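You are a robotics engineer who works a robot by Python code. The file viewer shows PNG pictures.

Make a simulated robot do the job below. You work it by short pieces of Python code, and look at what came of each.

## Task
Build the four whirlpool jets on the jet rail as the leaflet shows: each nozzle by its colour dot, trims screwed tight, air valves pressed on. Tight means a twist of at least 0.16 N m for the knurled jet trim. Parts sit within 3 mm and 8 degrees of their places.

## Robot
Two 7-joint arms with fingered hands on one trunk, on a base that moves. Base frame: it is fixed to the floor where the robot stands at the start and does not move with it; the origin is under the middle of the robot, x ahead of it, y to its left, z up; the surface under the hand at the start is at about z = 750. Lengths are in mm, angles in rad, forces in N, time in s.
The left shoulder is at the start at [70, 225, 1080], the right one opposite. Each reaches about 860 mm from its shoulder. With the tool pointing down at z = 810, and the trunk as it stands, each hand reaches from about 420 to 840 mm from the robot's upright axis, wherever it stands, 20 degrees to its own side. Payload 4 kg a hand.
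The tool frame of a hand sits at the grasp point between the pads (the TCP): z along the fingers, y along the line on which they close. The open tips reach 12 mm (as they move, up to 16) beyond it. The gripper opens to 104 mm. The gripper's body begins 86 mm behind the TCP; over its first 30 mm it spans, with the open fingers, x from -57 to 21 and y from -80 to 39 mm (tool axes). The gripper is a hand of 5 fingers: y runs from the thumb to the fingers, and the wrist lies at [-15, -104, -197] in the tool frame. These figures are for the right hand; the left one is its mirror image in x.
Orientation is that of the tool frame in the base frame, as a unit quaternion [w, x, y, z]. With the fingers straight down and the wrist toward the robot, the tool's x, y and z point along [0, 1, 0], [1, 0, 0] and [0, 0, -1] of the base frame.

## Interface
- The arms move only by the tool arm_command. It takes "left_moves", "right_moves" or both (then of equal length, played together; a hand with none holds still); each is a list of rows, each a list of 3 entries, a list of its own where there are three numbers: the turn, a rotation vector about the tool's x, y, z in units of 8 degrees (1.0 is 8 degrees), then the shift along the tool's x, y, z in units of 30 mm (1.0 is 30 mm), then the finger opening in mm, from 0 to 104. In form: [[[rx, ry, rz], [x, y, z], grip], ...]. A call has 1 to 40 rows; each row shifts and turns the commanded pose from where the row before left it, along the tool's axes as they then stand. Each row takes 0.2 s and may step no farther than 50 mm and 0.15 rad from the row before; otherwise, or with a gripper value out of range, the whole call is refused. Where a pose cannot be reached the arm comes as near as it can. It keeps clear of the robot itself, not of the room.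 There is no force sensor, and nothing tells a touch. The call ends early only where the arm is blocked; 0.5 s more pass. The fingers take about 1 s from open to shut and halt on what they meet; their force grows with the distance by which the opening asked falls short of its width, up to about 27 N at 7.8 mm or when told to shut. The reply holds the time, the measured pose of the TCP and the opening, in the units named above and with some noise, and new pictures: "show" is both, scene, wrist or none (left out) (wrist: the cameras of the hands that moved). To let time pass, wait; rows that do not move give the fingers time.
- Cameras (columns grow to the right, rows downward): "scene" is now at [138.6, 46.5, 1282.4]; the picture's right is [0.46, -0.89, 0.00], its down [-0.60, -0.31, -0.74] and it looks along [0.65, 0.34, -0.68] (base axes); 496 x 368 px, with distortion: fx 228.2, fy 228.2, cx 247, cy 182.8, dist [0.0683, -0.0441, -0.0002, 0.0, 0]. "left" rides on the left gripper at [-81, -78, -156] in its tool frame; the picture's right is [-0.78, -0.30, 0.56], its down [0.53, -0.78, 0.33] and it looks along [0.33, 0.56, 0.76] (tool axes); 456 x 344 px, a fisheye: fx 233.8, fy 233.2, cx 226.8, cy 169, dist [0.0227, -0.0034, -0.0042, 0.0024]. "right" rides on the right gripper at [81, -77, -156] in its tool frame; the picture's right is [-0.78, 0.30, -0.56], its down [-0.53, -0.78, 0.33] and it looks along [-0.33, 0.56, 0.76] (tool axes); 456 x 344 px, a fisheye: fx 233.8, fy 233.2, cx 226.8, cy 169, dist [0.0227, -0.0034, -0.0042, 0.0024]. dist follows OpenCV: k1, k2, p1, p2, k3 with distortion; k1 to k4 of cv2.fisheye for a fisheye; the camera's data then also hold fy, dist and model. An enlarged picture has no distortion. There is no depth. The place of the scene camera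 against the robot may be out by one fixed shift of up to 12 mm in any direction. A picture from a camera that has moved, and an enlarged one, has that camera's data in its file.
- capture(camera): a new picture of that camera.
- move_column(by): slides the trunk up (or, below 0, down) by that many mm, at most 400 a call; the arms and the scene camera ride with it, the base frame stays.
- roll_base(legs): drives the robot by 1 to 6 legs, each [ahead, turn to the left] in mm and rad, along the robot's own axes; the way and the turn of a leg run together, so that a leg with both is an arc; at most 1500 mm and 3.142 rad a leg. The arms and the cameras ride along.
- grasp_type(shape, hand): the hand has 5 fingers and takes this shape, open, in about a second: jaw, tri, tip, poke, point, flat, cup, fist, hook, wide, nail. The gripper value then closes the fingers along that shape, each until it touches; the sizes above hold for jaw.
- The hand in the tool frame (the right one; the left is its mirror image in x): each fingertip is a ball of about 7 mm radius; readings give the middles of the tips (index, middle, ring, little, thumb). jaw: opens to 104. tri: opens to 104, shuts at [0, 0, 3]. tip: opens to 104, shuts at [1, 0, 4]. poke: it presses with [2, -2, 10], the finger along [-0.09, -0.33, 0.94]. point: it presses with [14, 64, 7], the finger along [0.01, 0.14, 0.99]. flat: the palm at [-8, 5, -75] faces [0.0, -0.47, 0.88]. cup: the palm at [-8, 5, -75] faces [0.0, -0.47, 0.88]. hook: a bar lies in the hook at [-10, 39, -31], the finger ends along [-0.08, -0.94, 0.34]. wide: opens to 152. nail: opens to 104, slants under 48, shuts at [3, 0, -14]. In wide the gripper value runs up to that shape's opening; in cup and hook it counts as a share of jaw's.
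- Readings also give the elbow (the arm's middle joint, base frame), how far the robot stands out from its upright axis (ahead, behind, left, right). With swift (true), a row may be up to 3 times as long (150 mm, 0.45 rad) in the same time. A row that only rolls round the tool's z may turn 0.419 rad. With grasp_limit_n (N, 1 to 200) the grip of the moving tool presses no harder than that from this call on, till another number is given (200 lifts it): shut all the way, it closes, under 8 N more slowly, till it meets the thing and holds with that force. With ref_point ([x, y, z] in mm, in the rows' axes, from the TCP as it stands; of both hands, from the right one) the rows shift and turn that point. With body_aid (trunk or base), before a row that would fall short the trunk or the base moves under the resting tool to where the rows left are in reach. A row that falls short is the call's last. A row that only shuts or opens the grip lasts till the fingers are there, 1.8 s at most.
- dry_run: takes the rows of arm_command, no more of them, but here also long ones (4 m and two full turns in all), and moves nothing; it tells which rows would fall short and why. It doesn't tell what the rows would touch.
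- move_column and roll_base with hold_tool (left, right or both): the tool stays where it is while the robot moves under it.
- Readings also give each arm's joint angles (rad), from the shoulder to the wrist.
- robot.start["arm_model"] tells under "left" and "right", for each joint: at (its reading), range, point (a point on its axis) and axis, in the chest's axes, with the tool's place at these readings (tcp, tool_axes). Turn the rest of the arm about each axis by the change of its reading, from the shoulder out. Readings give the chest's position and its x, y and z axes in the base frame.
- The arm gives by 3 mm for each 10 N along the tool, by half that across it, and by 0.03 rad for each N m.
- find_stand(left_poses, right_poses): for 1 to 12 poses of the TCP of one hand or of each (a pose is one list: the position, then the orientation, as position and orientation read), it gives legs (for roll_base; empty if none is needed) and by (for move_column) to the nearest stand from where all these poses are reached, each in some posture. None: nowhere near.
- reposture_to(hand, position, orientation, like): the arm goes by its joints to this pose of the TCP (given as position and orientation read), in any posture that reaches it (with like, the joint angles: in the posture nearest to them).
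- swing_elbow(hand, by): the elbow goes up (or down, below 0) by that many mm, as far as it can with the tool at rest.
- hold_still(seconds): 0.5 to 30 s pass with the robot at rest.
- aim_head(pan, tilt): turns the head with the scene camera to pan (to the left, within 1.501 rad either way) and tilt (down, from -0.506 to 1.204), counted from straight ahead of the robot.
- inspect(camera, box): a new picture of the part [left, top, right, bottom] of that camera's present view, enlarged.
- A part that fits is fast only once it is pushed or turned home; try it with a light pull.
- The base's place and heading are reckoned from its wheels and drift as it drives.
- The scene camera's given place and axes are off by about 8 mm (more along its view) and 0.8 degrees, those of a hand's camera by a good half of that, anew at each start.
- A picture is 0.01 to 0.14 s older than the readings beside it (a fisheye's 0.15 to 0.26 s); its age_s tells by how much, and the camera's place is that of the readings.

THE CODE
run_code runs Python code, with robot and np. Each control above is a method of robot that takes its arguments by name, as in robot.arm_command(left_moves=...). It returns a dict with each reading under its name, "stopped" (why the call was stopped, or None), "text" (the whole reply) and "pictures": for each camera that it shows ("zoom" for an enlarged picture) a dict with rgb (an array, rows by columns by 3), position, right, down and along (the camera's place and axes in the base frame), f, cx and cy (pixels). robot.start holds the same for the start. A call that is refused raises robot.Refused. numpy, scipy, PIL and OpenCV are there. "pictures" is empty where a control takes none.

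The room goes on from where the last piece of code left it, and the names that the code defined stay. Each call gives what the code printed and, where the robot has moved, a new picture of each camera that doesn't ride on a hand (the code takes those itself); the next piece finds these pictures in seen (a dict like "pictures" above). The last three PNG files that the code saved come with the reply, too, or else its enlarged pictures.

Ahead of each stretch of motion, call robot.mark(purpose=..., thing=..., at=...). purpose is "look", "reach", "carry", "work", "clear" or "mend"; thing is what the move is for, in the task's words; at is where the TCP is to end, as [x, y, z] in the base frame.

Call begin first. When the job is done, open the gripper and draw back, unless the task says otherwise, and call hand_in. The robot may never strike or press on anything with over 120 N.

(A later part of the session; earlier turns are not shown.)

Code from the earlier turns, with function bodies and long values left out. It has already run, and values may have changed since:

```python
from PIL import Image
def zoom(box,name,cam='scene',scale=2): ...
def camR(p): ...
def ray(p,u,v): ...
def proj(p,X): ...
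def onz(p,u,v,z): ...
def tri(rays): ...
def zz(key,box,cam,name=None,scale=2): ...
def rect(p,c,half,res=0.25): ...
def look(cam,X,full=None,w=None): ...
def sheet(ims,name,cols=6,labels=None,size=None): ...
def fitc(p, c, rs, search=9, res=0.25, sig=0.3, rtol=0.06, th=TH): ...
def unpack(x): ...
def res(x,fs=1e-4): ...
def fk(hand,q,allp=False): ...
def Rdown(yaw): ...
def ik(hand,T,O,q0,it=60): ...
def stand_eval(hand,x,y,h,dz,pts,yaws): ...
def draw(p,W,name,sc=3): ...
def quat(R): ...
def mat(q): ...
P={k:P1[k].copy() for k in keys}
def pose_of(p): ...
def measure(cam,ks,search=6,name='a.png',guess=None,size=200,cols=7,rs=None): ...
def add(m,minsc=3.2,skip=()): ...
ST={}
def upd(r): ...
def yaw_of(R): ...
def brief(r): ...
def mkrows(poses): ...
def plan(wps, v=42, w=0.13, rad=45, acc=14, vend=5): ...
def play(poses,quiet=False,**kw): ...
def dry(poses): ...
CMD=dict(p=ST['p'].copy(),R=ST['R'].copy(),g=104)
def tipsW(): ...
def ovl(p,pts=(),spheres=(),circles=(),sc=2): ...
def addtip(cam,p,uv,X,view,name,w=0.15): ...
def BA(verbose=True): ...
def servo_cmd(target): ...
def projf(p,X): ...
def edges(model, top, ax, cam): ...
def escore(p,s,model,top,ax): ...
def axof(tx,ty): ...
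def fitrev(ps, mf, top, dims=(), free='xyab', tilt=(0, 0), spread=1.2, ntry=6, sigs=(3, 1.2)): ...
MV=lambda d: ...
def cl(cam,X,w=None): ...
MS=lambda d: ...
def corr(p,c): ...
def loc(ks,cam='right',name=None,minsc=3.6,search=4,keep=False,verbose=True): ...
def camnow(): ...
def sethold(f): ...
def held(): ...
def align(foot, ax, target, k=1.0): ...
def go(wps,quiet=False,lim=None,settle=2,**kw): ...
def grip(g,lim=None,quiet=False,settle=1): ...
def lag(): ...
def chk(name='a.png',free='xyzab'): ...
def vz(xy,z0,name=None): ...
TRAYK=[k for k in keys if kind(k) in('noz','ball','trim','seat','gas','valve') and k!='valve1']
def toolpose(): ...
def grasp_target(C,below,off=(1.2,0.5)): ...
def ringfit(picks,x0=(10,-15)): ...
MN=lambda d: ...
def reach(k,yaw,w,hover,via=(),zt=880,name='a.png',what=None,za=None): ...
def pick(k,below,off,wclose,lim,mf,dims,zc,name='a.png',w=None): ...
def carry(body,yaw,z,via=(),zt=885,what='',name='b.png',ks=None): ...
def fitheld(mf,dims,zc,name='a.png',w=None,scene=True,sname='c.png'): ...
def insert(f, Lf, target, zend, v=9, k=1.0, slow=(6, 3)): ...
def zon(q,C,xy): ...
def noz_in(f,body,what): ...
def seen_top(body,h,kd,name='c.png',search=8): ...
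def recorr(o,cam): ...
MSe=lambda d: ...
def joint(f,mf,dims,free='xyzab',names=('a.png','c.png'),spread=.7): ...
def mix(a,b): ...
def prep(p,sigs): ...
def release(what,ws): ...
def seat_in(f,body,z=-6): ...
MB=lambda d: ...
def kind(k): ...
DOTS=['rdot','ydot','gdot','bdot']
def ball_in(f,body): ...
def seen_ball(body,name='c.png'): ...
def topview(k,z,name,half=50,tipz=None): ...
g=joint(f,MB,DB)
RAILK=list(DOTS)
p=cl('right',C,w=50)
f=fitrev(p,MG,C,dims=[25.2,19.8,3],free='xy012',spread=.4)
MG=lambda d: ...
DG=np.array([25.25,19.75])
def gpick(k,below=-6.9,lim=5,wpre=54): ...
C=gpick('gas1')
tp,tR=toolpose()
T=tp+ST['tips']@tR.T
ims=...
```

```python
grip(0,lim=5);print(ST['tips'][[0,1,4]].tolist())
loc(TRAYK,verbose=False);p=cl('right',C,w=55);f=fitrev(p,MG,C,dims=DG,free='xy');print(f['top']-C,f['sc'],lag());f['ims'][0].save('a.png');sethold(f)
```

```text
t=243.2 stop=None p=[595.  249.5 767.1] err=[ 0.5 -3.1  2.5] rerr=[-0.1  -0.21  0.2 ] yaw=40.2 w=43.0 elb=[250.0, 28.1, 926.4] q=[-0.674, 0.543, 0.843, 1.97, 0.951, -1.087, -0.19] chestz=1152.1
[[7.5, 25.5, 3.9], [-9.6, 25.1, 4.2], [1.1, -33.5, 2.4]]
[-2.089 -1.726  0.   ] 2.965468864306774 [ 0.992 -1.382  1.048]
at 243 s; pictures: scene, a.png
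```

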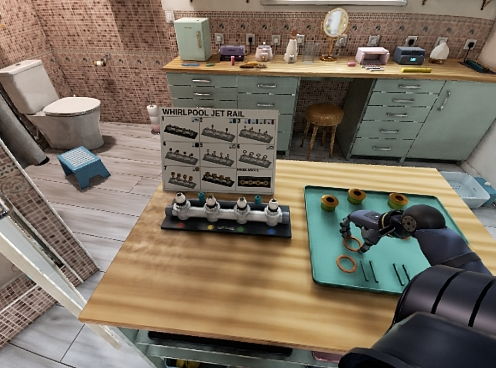

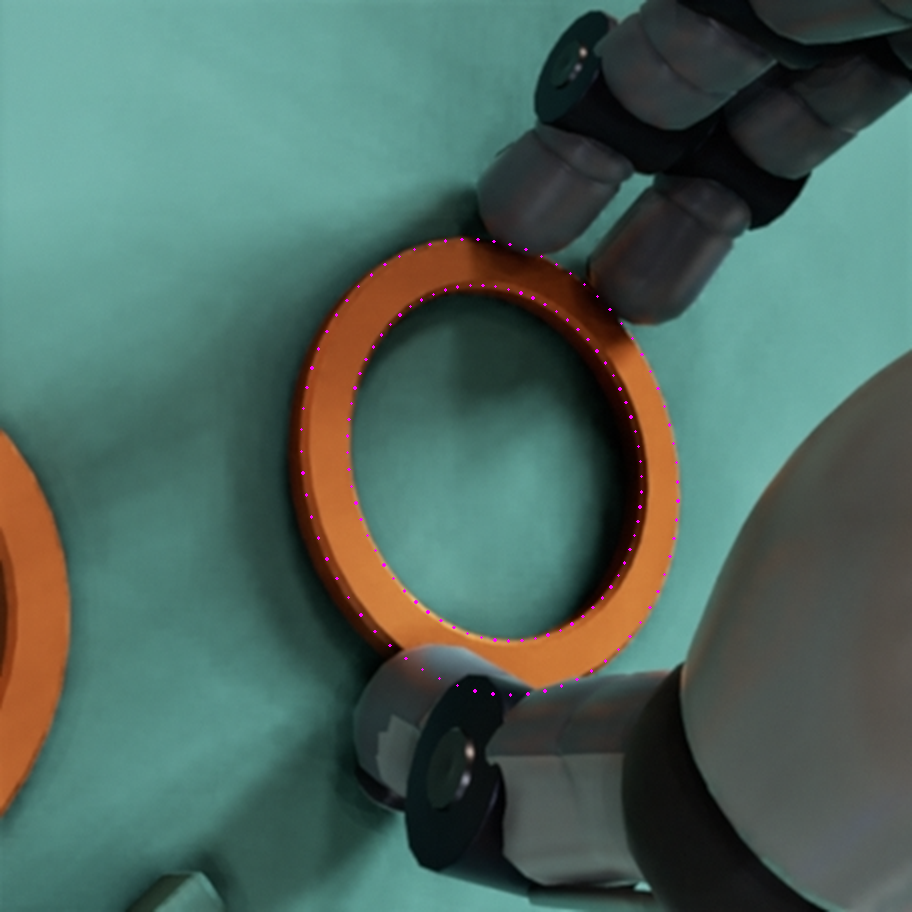

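```python
robot.mark(purpose='carry',thing='orange gasket',at=(P['red']+[0,0,0]).round().tolist())
p0=CMD['p'].copy();play([(p0+[0,0,h],CMD['R'],0) for h in(2,5,10,18,24,24,24)]);print(ST['tips'][[0,1,4]].tolist())
loc(TRAYK,verbose=False);t,a=held();p=cl('right',t,w=55);loc(TRAYK+DOTS,'scene',verbose=False);q=cl('scene',t)
f=fitrev([p,q],MG,t,dims=DG,free='xyzab',spread=1.5,sigs=(3,1.2));print(t,f['top']-t,f['tilt'],f['sc']);f['ims'][0].save('a.png');ovl(q).crop((296,169,696,569)).resize((800,800),Image.LANCZOS).save('b.png')
```

```text
t=245.1 stop=None p=[593.6 250.6 788.3] err=[-0.9 -2.  -0.3] rerr=[ 0.06 -0.15  0.2 ] yaw=40.2 w=1.8 elb=[256.5, 21.2, 932.1] q=[-0.688, 0.564, 0.887, 2.014, 0.972, -1.136, -0.159] chestz=1152.0
[[9.1, 6.3, 4.9], [-10.0, 6.0, 4.4], [-0.1, -11.8, 3.6]]
[592.647 249.622 779.621] [ 1.776 -4.804  3.705] [7.31  2.708] 0.7206445492738518
at 245 s; pictures: scene, a.png, b.png
```

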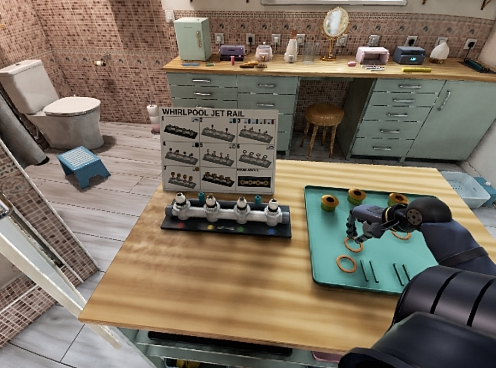

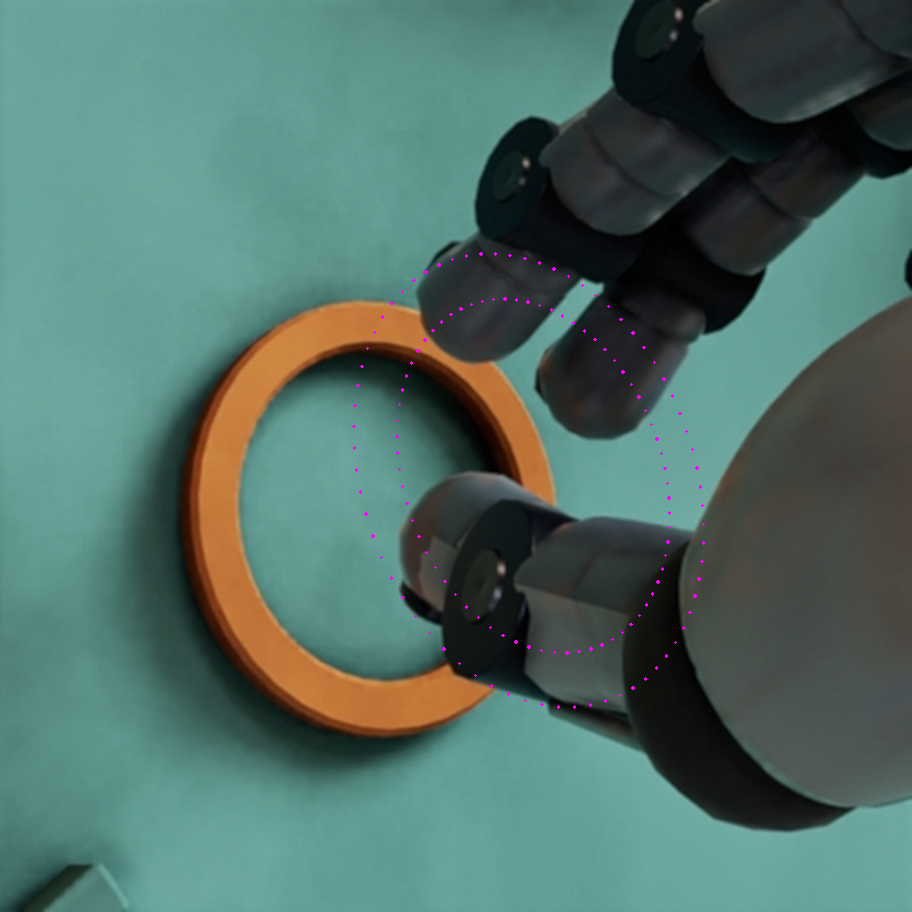

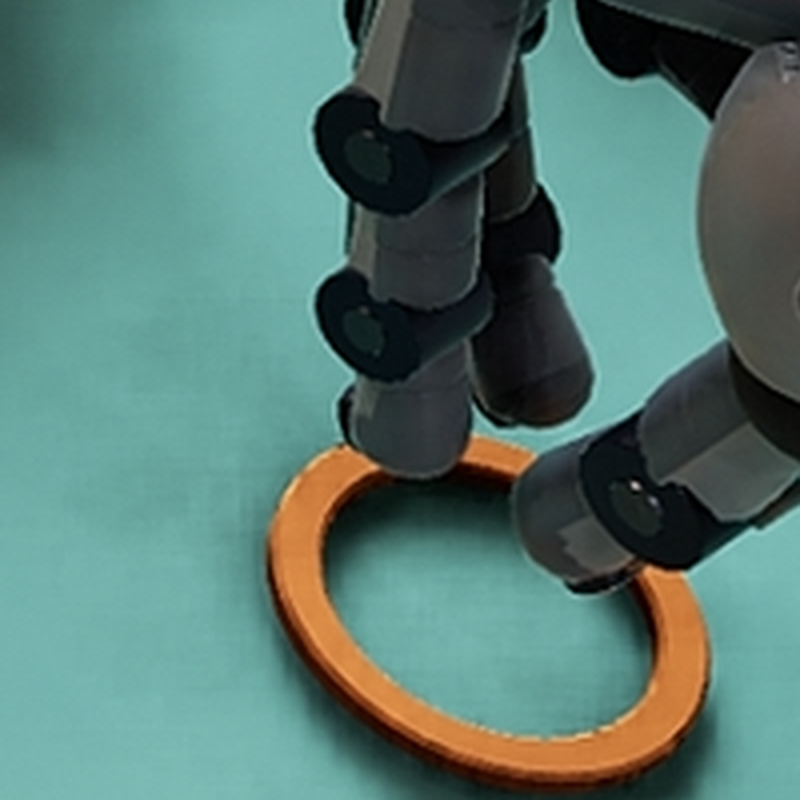

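```python
robot.mark(purpose='mend',thing='orange gasket',at=(P['gas1']+[0,0,8]).round().tolist())
r=robot.grasp_type(shape='nail',hand='right');upd(r);CMD['g']=104;print(ST['w'],ST['tips'].tolist())
grip(55,settle=2);print(ST['tips'].tolist())
P['gas1']=measure('right',['gas1'],search=6,name=None)['gas1']['C'];TRAYK2=[k for k in TRAYK if k!='gas1'];loc(TRAYK2)
P['gas1']=measure('right',['gas1'],search=6,name=None)['gas1']['C'];print(P['gas1'])
loc(TRAYK2+DOTS,'scene',verbose=False);tp,tR=toolpose();T=tp+ST['tips']@tR.T
ovl(cl('right',tp,w=62),T[[0,4]]).save('a.png');ovl(cl('scene',tp),T[[0,4]]).crop((246,119,746,619)).resize((1000,1000),Image.LANCZOS).save('b.png')
```

```text
99.8 [[1.4, 56.6, 3.4], [-9.6, -4.7, -46.8], [-24.8, -7.2, -55.0], [-36.8, -7.7, -61.9], [-0.2, -58.4, 2.0]]
t=247.7 stop=None p=[593.6 250.7 788.3] err=[-0.9 -1.9 -0.3] rerr=[ 0.01 -0.26  0.2 ] yaw=40.2 w=55.2 elb=[256.5, 21.2, 932.1] q=[-0.688, 0.562, 0.887, 2.014, 0.972, -1.134, -0.159] chestz=1152.0
[[0.1, 34.4, -8.3], [-8.6, -3.3, -47.5], [-24.8, -7.2, -55.0], [-36.8, -8.3, -61.9], [0.1, -35.4, -9.4]]
loc right [1.13 0.3  0.6 ] [0.9 4.1 1.5] {'trim1': 0.01, 'gas2': 0.04, 'gas3': 0.03}
[589.316 246.128 758.463]
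at 248 s; pictures: scene, a.png, b.png
```

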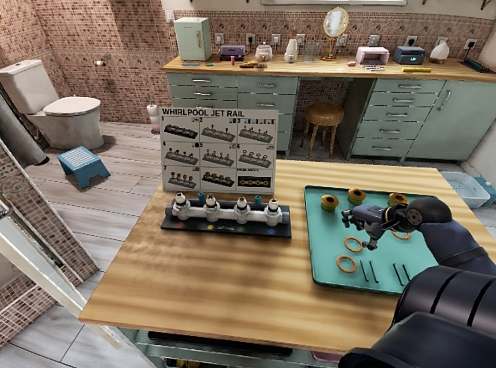

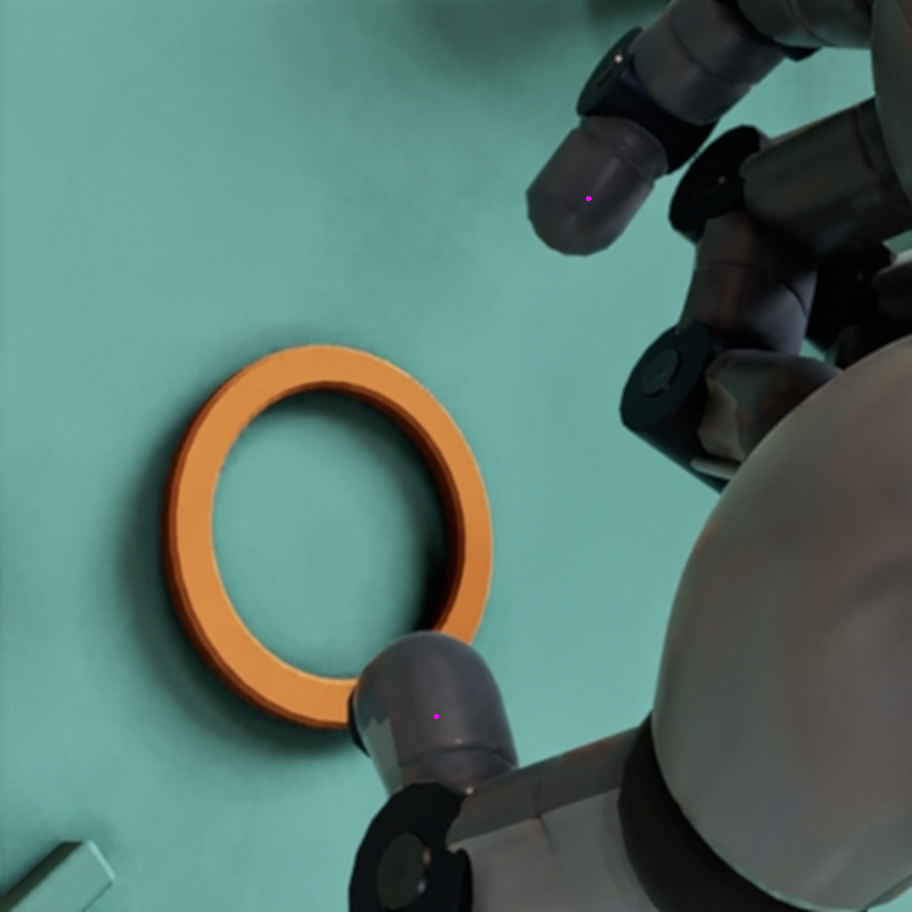

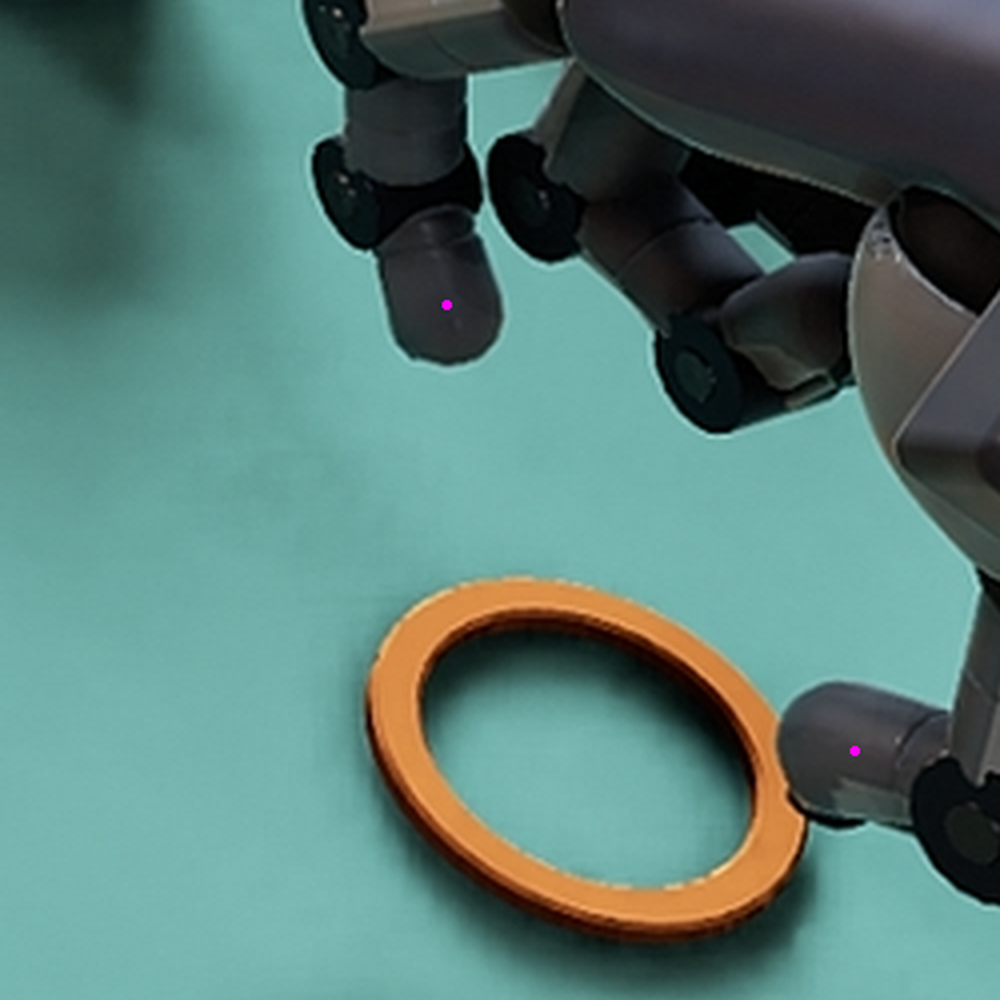

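```python
C=P['gas1'];FLOOR=755.45
X=grasp_target(C,C[2]-(FLOOR+4-3.5),(0.2,-0.2));print(X-CMD['p'])
go([(X+[0,0,14],None,51),(X,None,51)],v=12,rad=6,settle=3);print(ST['tips'][[0,4]].tolist())
def gview(k,w=56):
    loc([q for q in TRAYK if q!=k],verbose=False);loc([q for q in TRAYK if q!=k]+DOTS,'scene',verbose=False);tp,tR=toolpose();T=tp+ST['tips']@tR.T
    p=cl('right',np.r_[tp[:2],tp[2]+4],w=w);q=cl('scene',np.r_[tp[:2],tp[2]+4])
    ovl(p,T[[0,4]]).save('a.png');ovl(q,T[[0,4]]).crop((296,169,696,569)).resize((900,900),Image.LANCZOS).save('b.png')
    print('tcp',tp,'tips z',T[[0,4],2]-FLOOR,'lag',lag());return p,q,tp,tR
p,q,tp,tR=gview('gas1');f=fitrev(p,MG,C,dims=DG,free='xy');print('ring in tool',tR.T@(f['top']-tp))
```

```text
[ -4.543  -4.92  -32.41 ]
t=249.5 stop=None p=[588.7 242.9 755.2] err=[-1.3 -4.7 -1. ] rerr=[ 0.01 -0.26  0.2 ] yaw=40.2 w=51.0 elb=[240.4, 24.9, 929.3] q=[-0.686, 0.517, 0.838, 1.962, 0.951, -1.059, -0.218] chestz=1152.0
[[0.6, 32.5, -10.5], [1.0, -33.6, -12.0]]
tcp [589.407 245.226 755.443] tips z [10.739 11.733] lag [ 0.184 -1.879 -2.809]
ring in tool [ 0.637  0.81  -3.016]
at 250 s; pictures: scene, a.png, b.png
```

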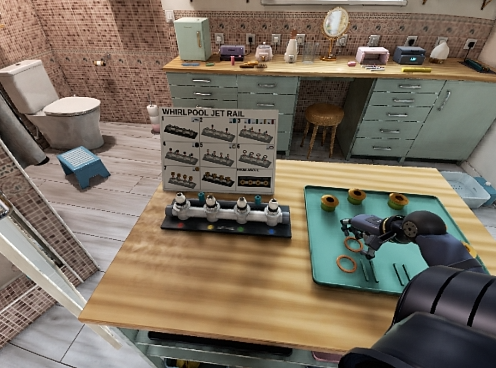

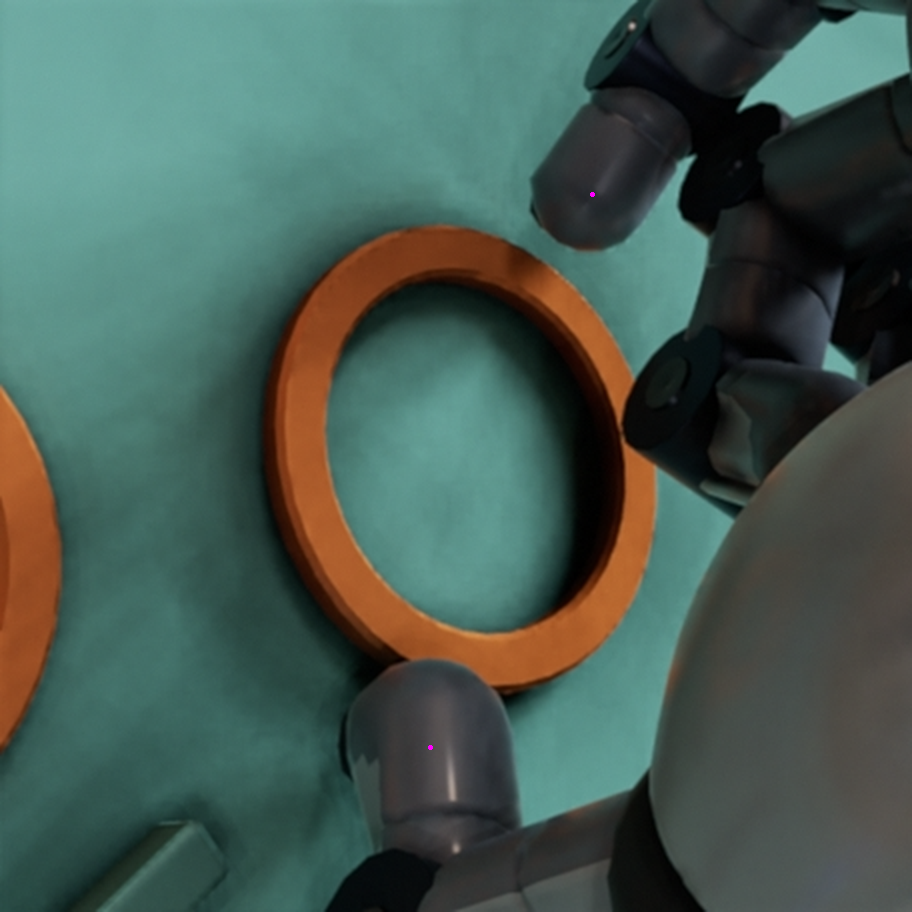

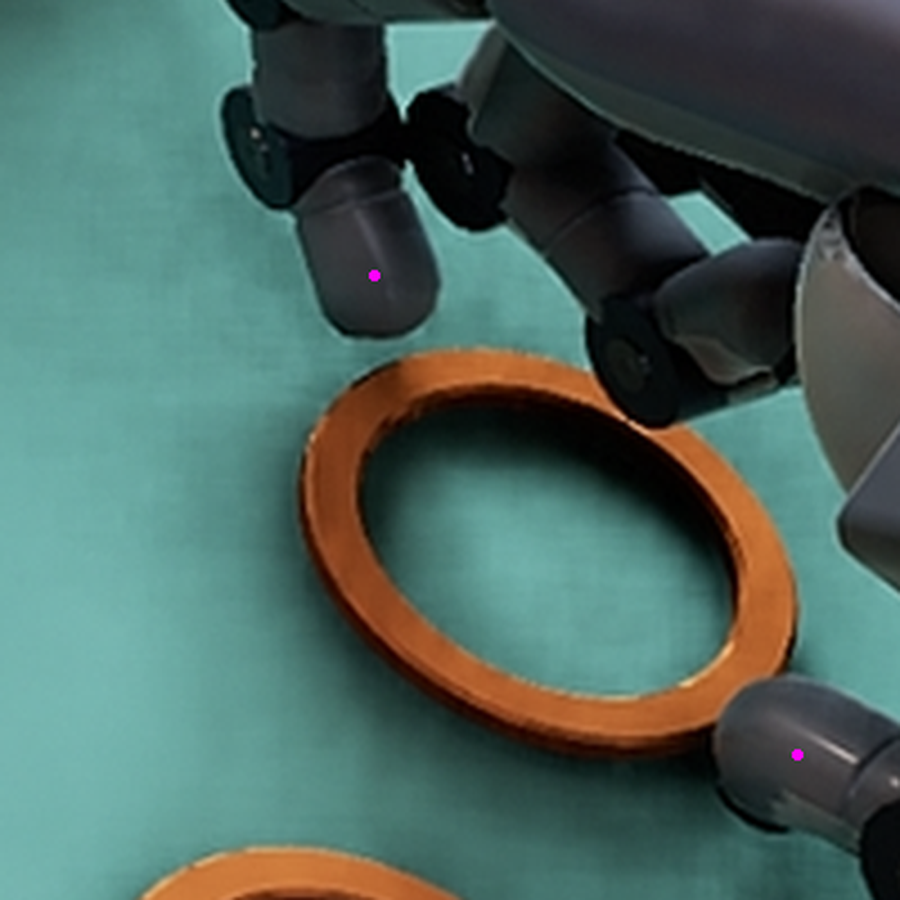

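```python
X=CMD['p']+tR@[0,0.9,0];O=CMD['R']
play([(X-[0,0,2.5],O,51),(X-[0,0,5.2],O,51),(X-[0,0,5.2],O,51),(X-[0,0,6.5],O,0),(X-[0,0,6.5],O,0),(X-[0,0,6.5],O,0),(X-[0,0,6.5],O,0)],grasp_limit_n=5);print(ST['tips'][[0,4]].tolist())
p,q,tp,tR=gview('gas1');f=fitrev([p,q],MG,C,dims=DG,free='xyzab');print('ring in tool',tR.T@(f['top']-tp),f['top']-C,f['tilt'])
```

```text
t=251.4 stop=None p=[590.5 247.1 750.6] err=[-0.1 -1.1  0.9] rerr=[ 0.01 -0.26  0.2 ] yaw=40.2 w=42.5 elb=[239.9, 27.9, 924.7] q=[-0.677, 0.515, 0.822, 1.946, 0.944, -1.047, -0.223] chestz=1152.0
[[1.3, 28.9, -13.1], [1.1, -29.8, -14.4]]
tcp [590.84  246.461 749.604] tips z [7.495 8.297] lag [ 0.844 -1.309 -2.212]
ring in tool [ 0.585 -0.2   -8.702] [ 0.919  0.626 -0.16 ] [0.001 1.649]
at 251 s; pictures: scene, a.png, b.png
```

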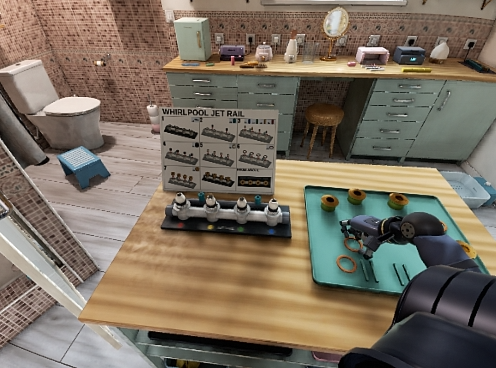

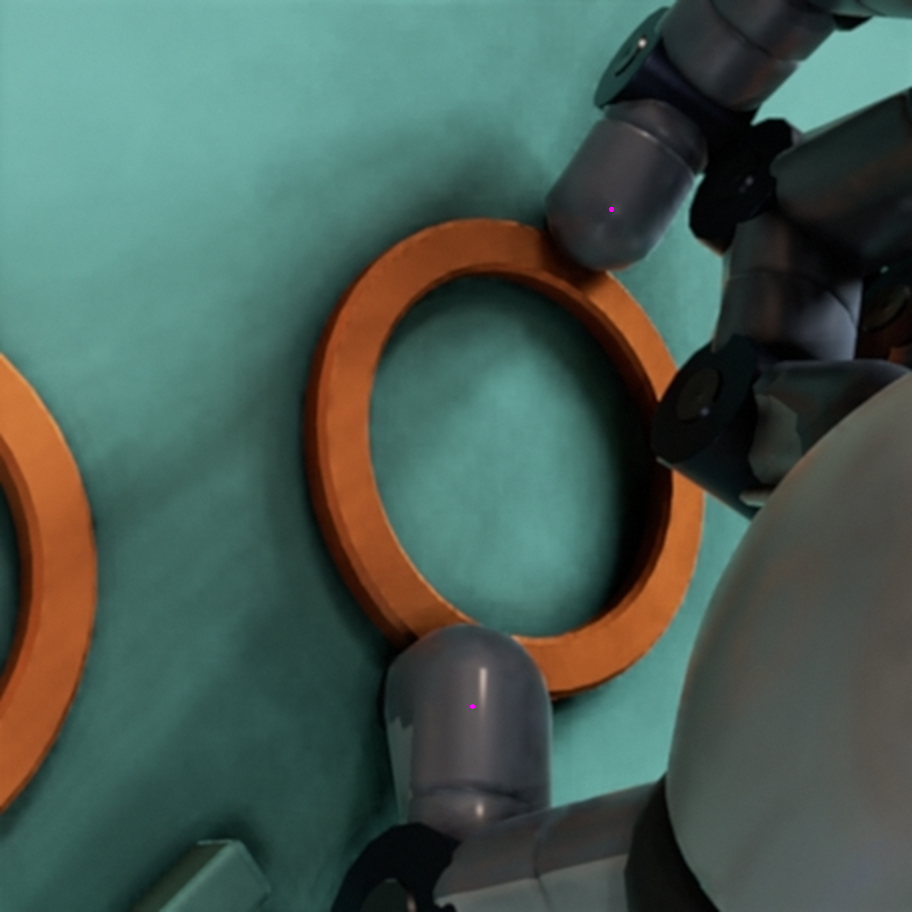

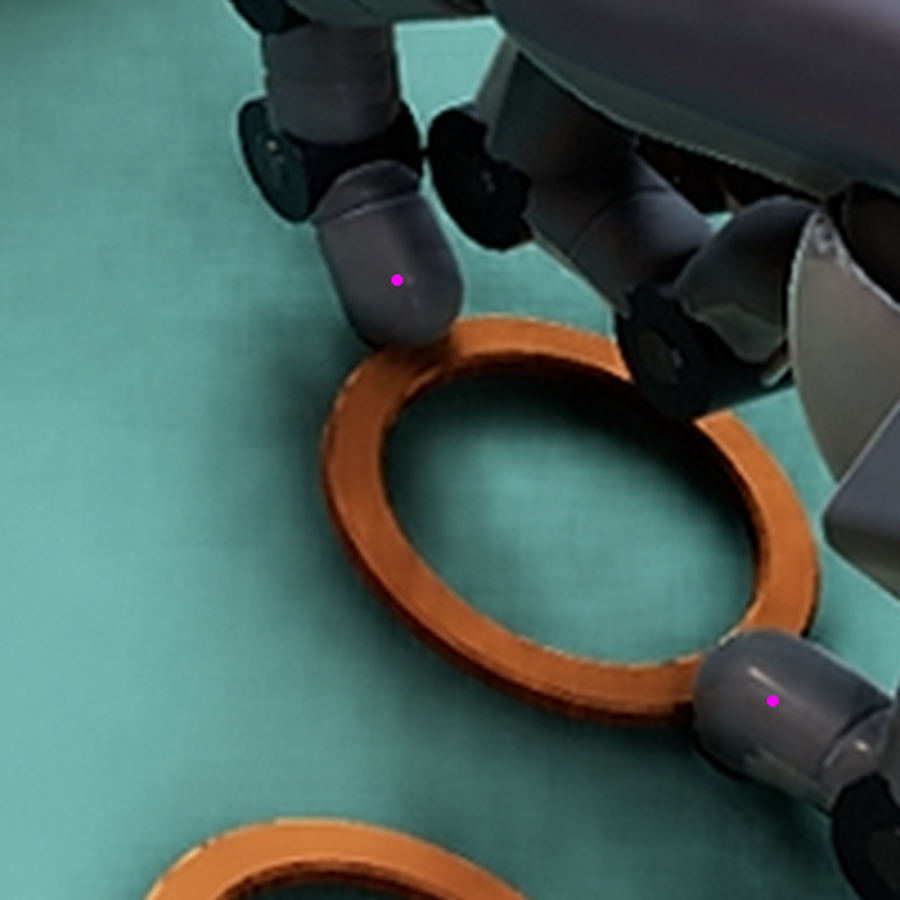

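```python
p0=CMD['p'].copy();O=CMD['R']
play([(p0-[0,0,1.8],O,0)]*3);print(ST['tips'][[0,4]].tolist())
robot.mark(purpose='carry',thing='orange gasket',at=(P['red']+[0,0,0]).round().tolist())
play([(p0+[0,0,h],O,0) for h in(3,10,18,18,18)]);print(ST['tips'][[0,4]].tolist())
p,q,tp,tR=gview('gas1');t=tp+tR@[0.6,-0.2,-8.7];f=fitrev([p,q],MG,t,dims=DG,free='xyzab');print('ring in tool',tR.T@(f['top']-tp),f['top']-C,f['tilt'],f['sc'])
```

```text
t=252.1 stop=None p=[590.3 247.  750.4] err=[-0.3 -1.2  2.5] rerr=[ 0.01 -0.26  0.1 ] yaw=40.1 w=42.7 elb=[239.9, 27.9, 924.7] q=[-0.677, 0.515, 0.822, 1.944, 0.944, -1.049, -0.223] chestz=1152.0
[[1.1, 28.7, -13.7], [1.1, -29.8, -14.4]]
t=253.2 stop=None p=[590.1 245.  766.2] err=[-0.5 -3.2 -1.5] rerr=[-0.16  0.2   0.2 ] yaw=40.2 w=42.5 elb=[244.0, 25.5, 929.4] q=[-0.691, 0.534, 0.857, 1.979, 0.963, -1.089, -0.197] chestz=1152.0
[[0.5, 28.5, -12.7], [1.1, -29.8, -14.4]]
tcp [590.476 245.662 766.803] tips z [24.132 25.668] lag [ 1.317 -1.713 -2.417]
ring in tool [ 1.004 -0.595 -9.301] [ 0.028 -0.086 17.638] [-1.388  3.886] 2.9673975470643104
at 253 s; pictures: scene, a.png, b.png
```

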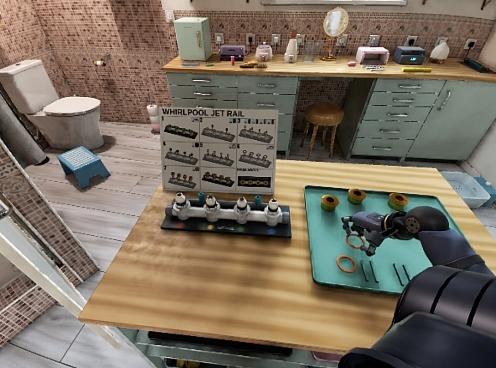

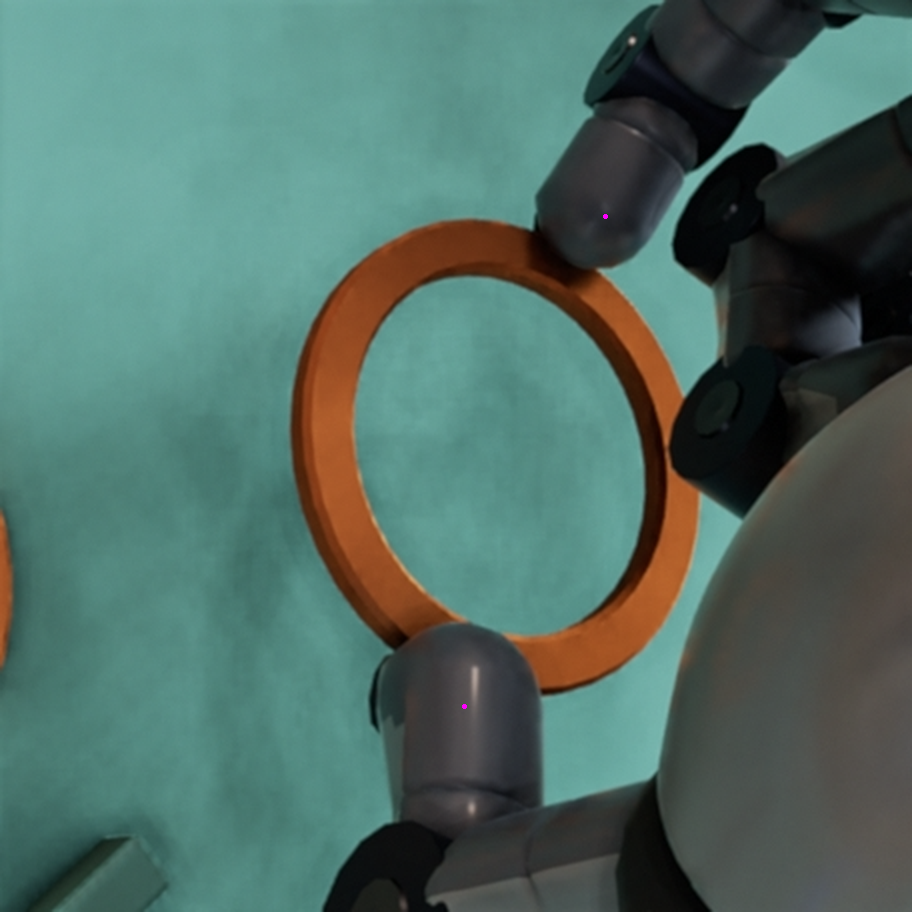

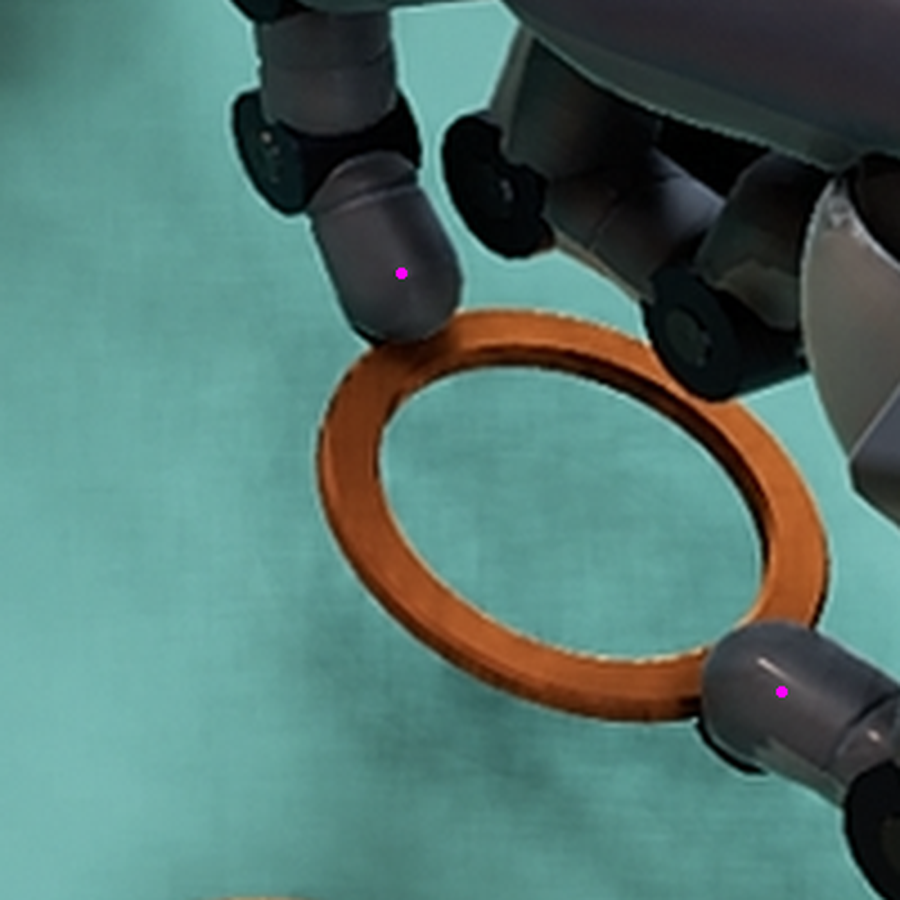

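```python
sethold(f);TRAYK.remove('gas1')
Xk,e=tri([ray(p,718/2,407/2),ray(q,601.8/2,319.2/2)]);print('middle DIP disc',tR.T@(Xk-tp),e)
o,d=ray(p,718/2,407/2);o=tR.T@(o-tp);d=tR.T@d;print(o+d*(-1-o[0])/d[0],ST['tips'].tolist())
OFFR=np.array([1.2,2.5])
for b in['red','yellow','green','blue']: P['pb_'+b]=P[b]+[0,0,32.1]
mr=carry('blue',48,858,via=[([590,380,872],45,None)],zt=876,what='orange gasket')
def gfit(w=60):
    t,a=held();p=cl('right',t-[0,0,8],w=w);loc(RAILK,'scene',verbose=False);q=cl('scene',t-[0,0,10])
    f=fitrev([p,q],MG,t,dims=DG,tilt=a[:2],free='xyzab',spread=1.3);print('shift',f['top']-t,'top',f['top'],'tilt',f['tilt'],'was',np.degrees(a[:2]),round(f['sc'],2))
    f['ims'][0].save('a.png');f['ims'][1].crop((296,169,696,569)).resize((800,800),Image.LANCZOS).save('c.png');f['ps']=[p,q];return f
f=gfit()
```

```text
middle DIP disc [  1.971  -4.648 -43.037] [np.float64(0.09634222879770218), np.float64(0.09634222879755375)]
[ -1.     -2.108 -39.271] [[0.5, 28.5, -12.7], [-8.5, -2.9, -57.1], [-24.5, -5.6, -64.4], [-37.5, -5.8, -68.6], [1.1, -29.8, -14.4]]
t=256.1 stop=None p=[590.2 493.5 857. ] err=[-0.6 -2.1 -1. ] rerr=[-0.07  0.15 -0.09] yaw=47.9 w=42.3 elb=[434.1, 120.8, 972.7] q=[0.024, 0.995, 0.045, 2.023, 0.78, -1.288, 0.464] chestz=1152.0
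loc right [ 0.05 -0.35  0.48] [-0.8  5.2  1.5] {'rdot': 0.02, 'ydot': 0.03, 'gdot': 0.08, 'bdot': 0.03}
lag [ 0.286 -0.9   -1.734]
shift [-0.119  0.257 -1.648] top [588.379 493.335 865.339] tilt [1.208 4.887] was [-1.856  3.743] 2.27
at 256 s; pictures: scene, b.png, a.png, c.png
```

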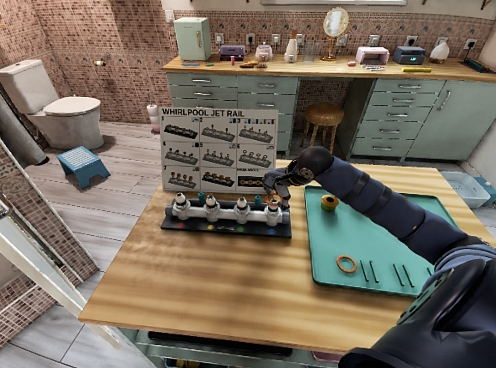

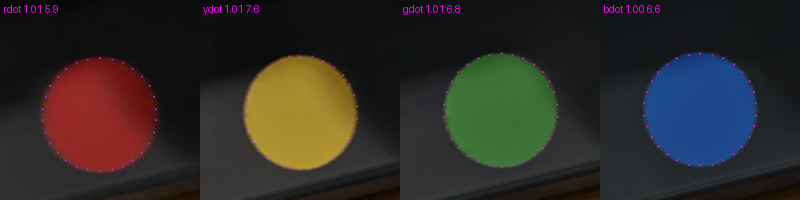

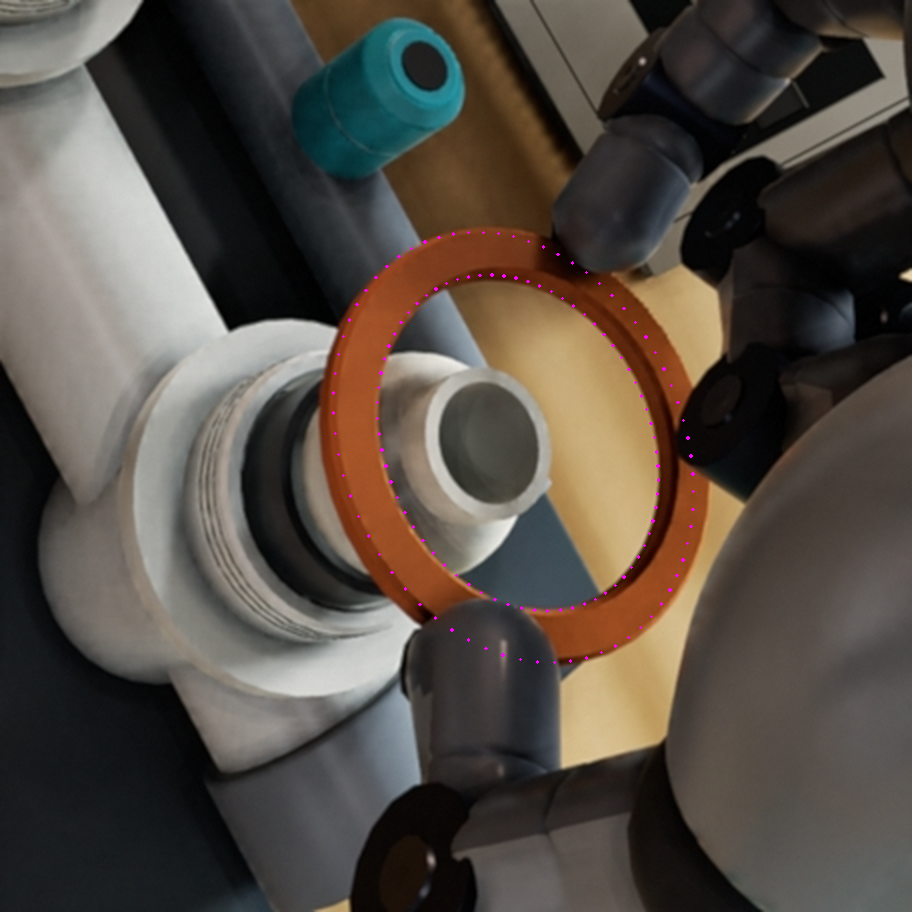

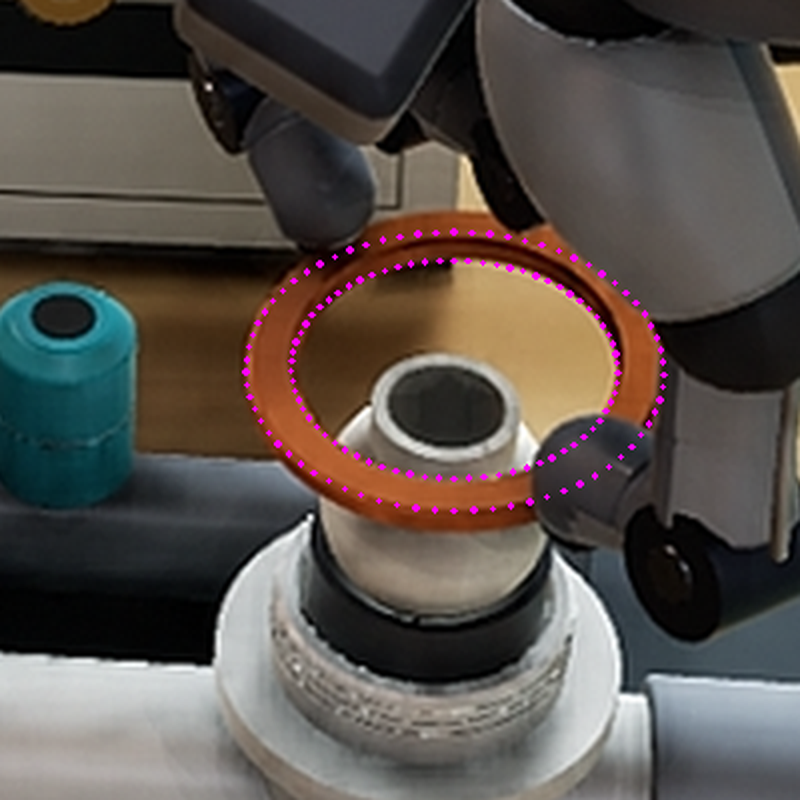

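```python
MG=lambda d:[('c',d[0],-0.5,'far',50),('c',d[0],-d[2],'near',50),('c',d[1],-0.5,'near',50),('c',d[1],-d[2],'far',50),('c',d[0]-.5,0,'near',25),('c',d[1]+.5,0,'far',25)]
t,a=held();f2=fitrev(f['ps'],MG,t,dims=[25.5,19.6,2.5],tilt=a[:2],free='xyzab012',spread=.7);print(f2['top']-t,f2['top'],f2['tilt'],f2['dims'],f2['sc']);DG=f2['dims']
f2['ims'][0].save('a.png');f2['ims'][1].crop((296,169,696,569)).resize((800,800),Image.LANCZOS).save('c.png');f2['ps']=f['ps']
p=cl('right',P['blue']-[0,0,5],w=42)
h=fitrev(p,lambda d:[('c',25.9,-11.7,'near'),('c',d[0],0,'near'),('c',d[1],-11.7,'near')],P['blue'],dims=[18.4,18.5],free='xy01',spread=.3);print(h['top']-P['blue'],h['dims'])
ovl(p,circles=[(P['blue'],18.5),(P['blue']-[0,0,4],19),(P['blue']-[0,0,11.7],18.5),(P['blue']-[0,0,11.7],25.9)]).save('b.png')
```

```text
[-0.368  0.208  0.361] [588.129 493.287 867.347] [-3.831  4.208] [25.226 19.604  3.209] 2.5561458370463
[-0.557 -0.126  0.   ] [16.329 18.331]
at 256 s; pictures: a.png, c.png, b.png
```

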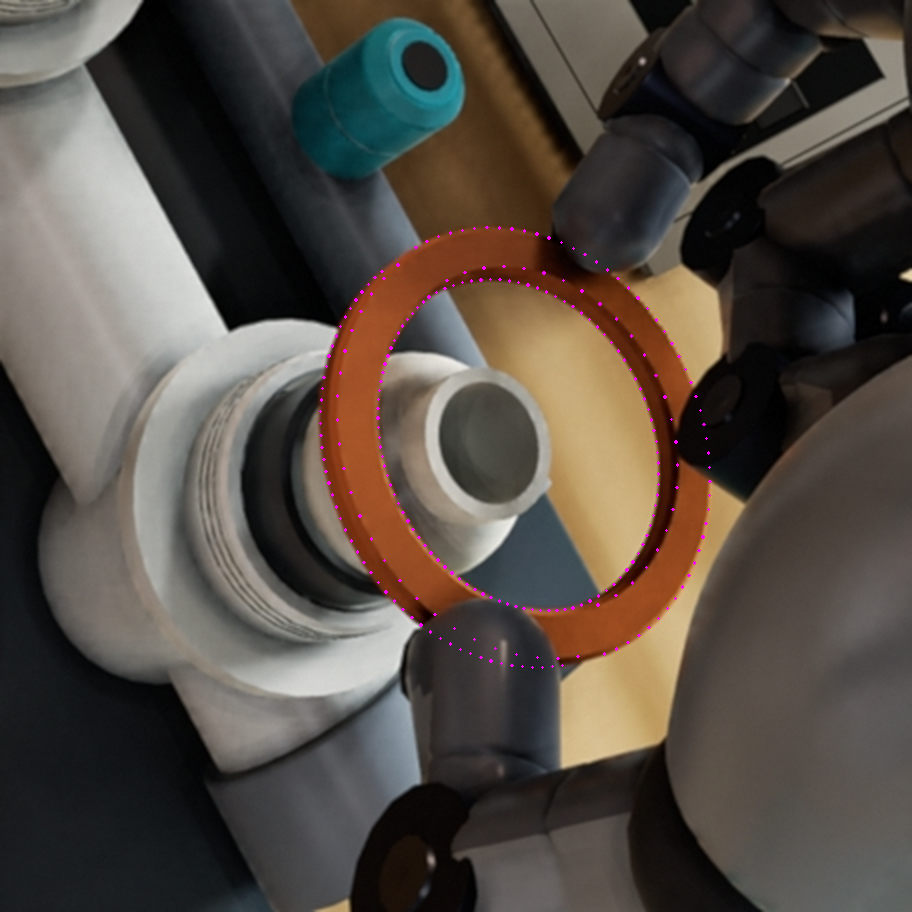

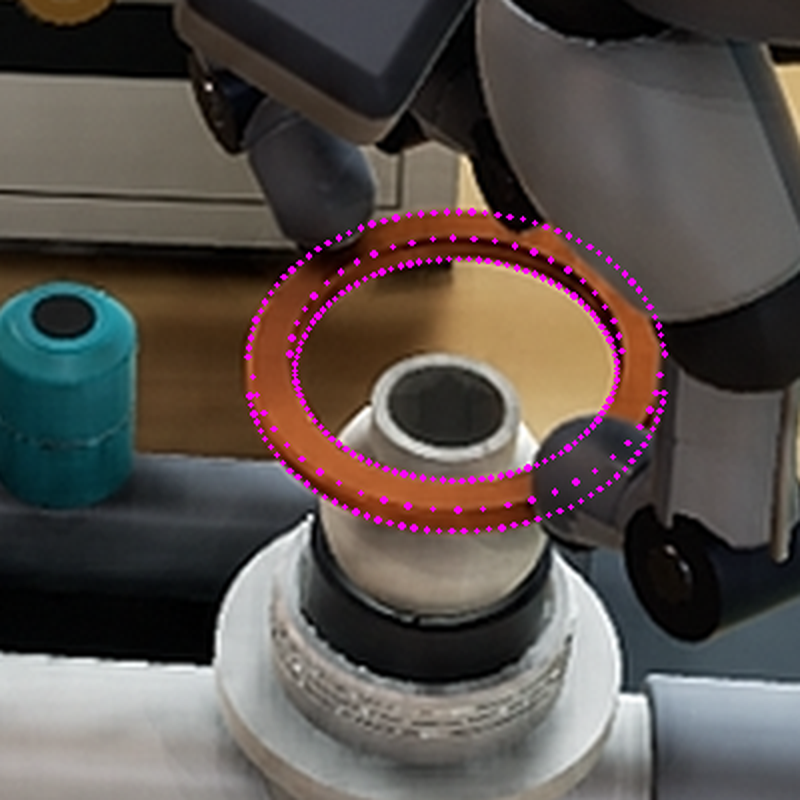

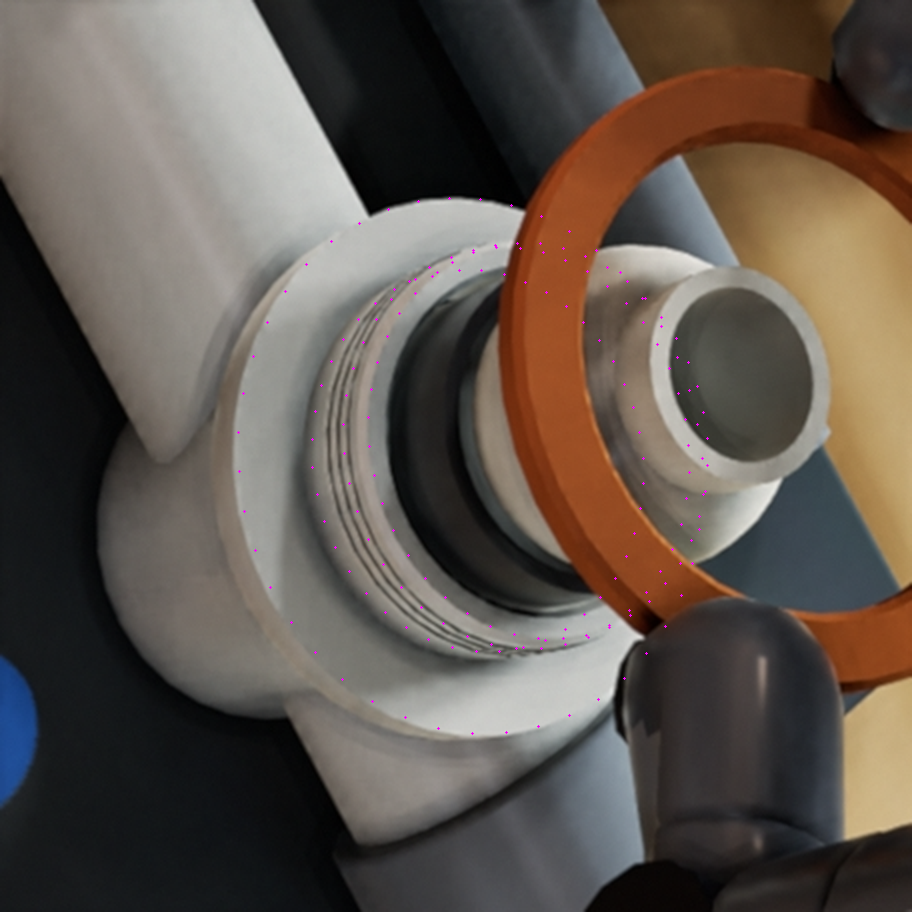

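```python
def gfit(w=60,spread=1.0):
    t,a=held();p=cl('right',t-[0,0,8],w=w);loc(RAILK,'scene',verbose=False);q=cl('scene',t-[0,0,10])
    f=fitrev([p,q],MG,t,dims=DG,tilt=a[:2],free='xyzab',spread=spread);print('shift',f['top']-t,'top',f['top'],'tilt',f['tilt'],'was',np.degrees(a[:2]),round(f['sc'],2))
    f['ims'][0].save('a.png');f['ims'][1].crop((296,169,696,569)).resize((800,800),Image.LANCZOS).save('c.png');f['ps']=[p,q];return f
lag0=lag();insert(f2,3.3,P['blue'],P['blue'][2]+9.5,slow=(3,3))
loc(RAILK);print(lag()-lag0);f=gfit();print(f['top']-P['blue'])
```

```text
move [  0.971   1.533 -29.875]
t=258.0 stop=None p=[591.  494.6 826.8] err=[-0.8 -2.6 -1.3] rerr=[ 0.05 -0.07 -0.14] yaw=47.8 w=42.2 elb=[420.2, 115.8, 957.0] q=[-0.052, 0.939, 0.087, 1.955, 0.824, -1.168, 0.412] chestz=1152.0
loc right [-0.09 -0.57 -0.41] [0.3 0.2 1.5] {'rdot': 0.04, 'ydot': 0.04, 'gdot': 0.08, 'bdot': 0.05}
[ 0.197 -0.097 -0.807]
shift [ 0.164  0.224 -0.334] top [590.186 494.484 836.383] tilt [-2.358  1.467] was [ 0.004 -0.101] 2.0
[ 0.461  0.351 11.748]
at 258 s; pictures: scene, a.png, c.png
```

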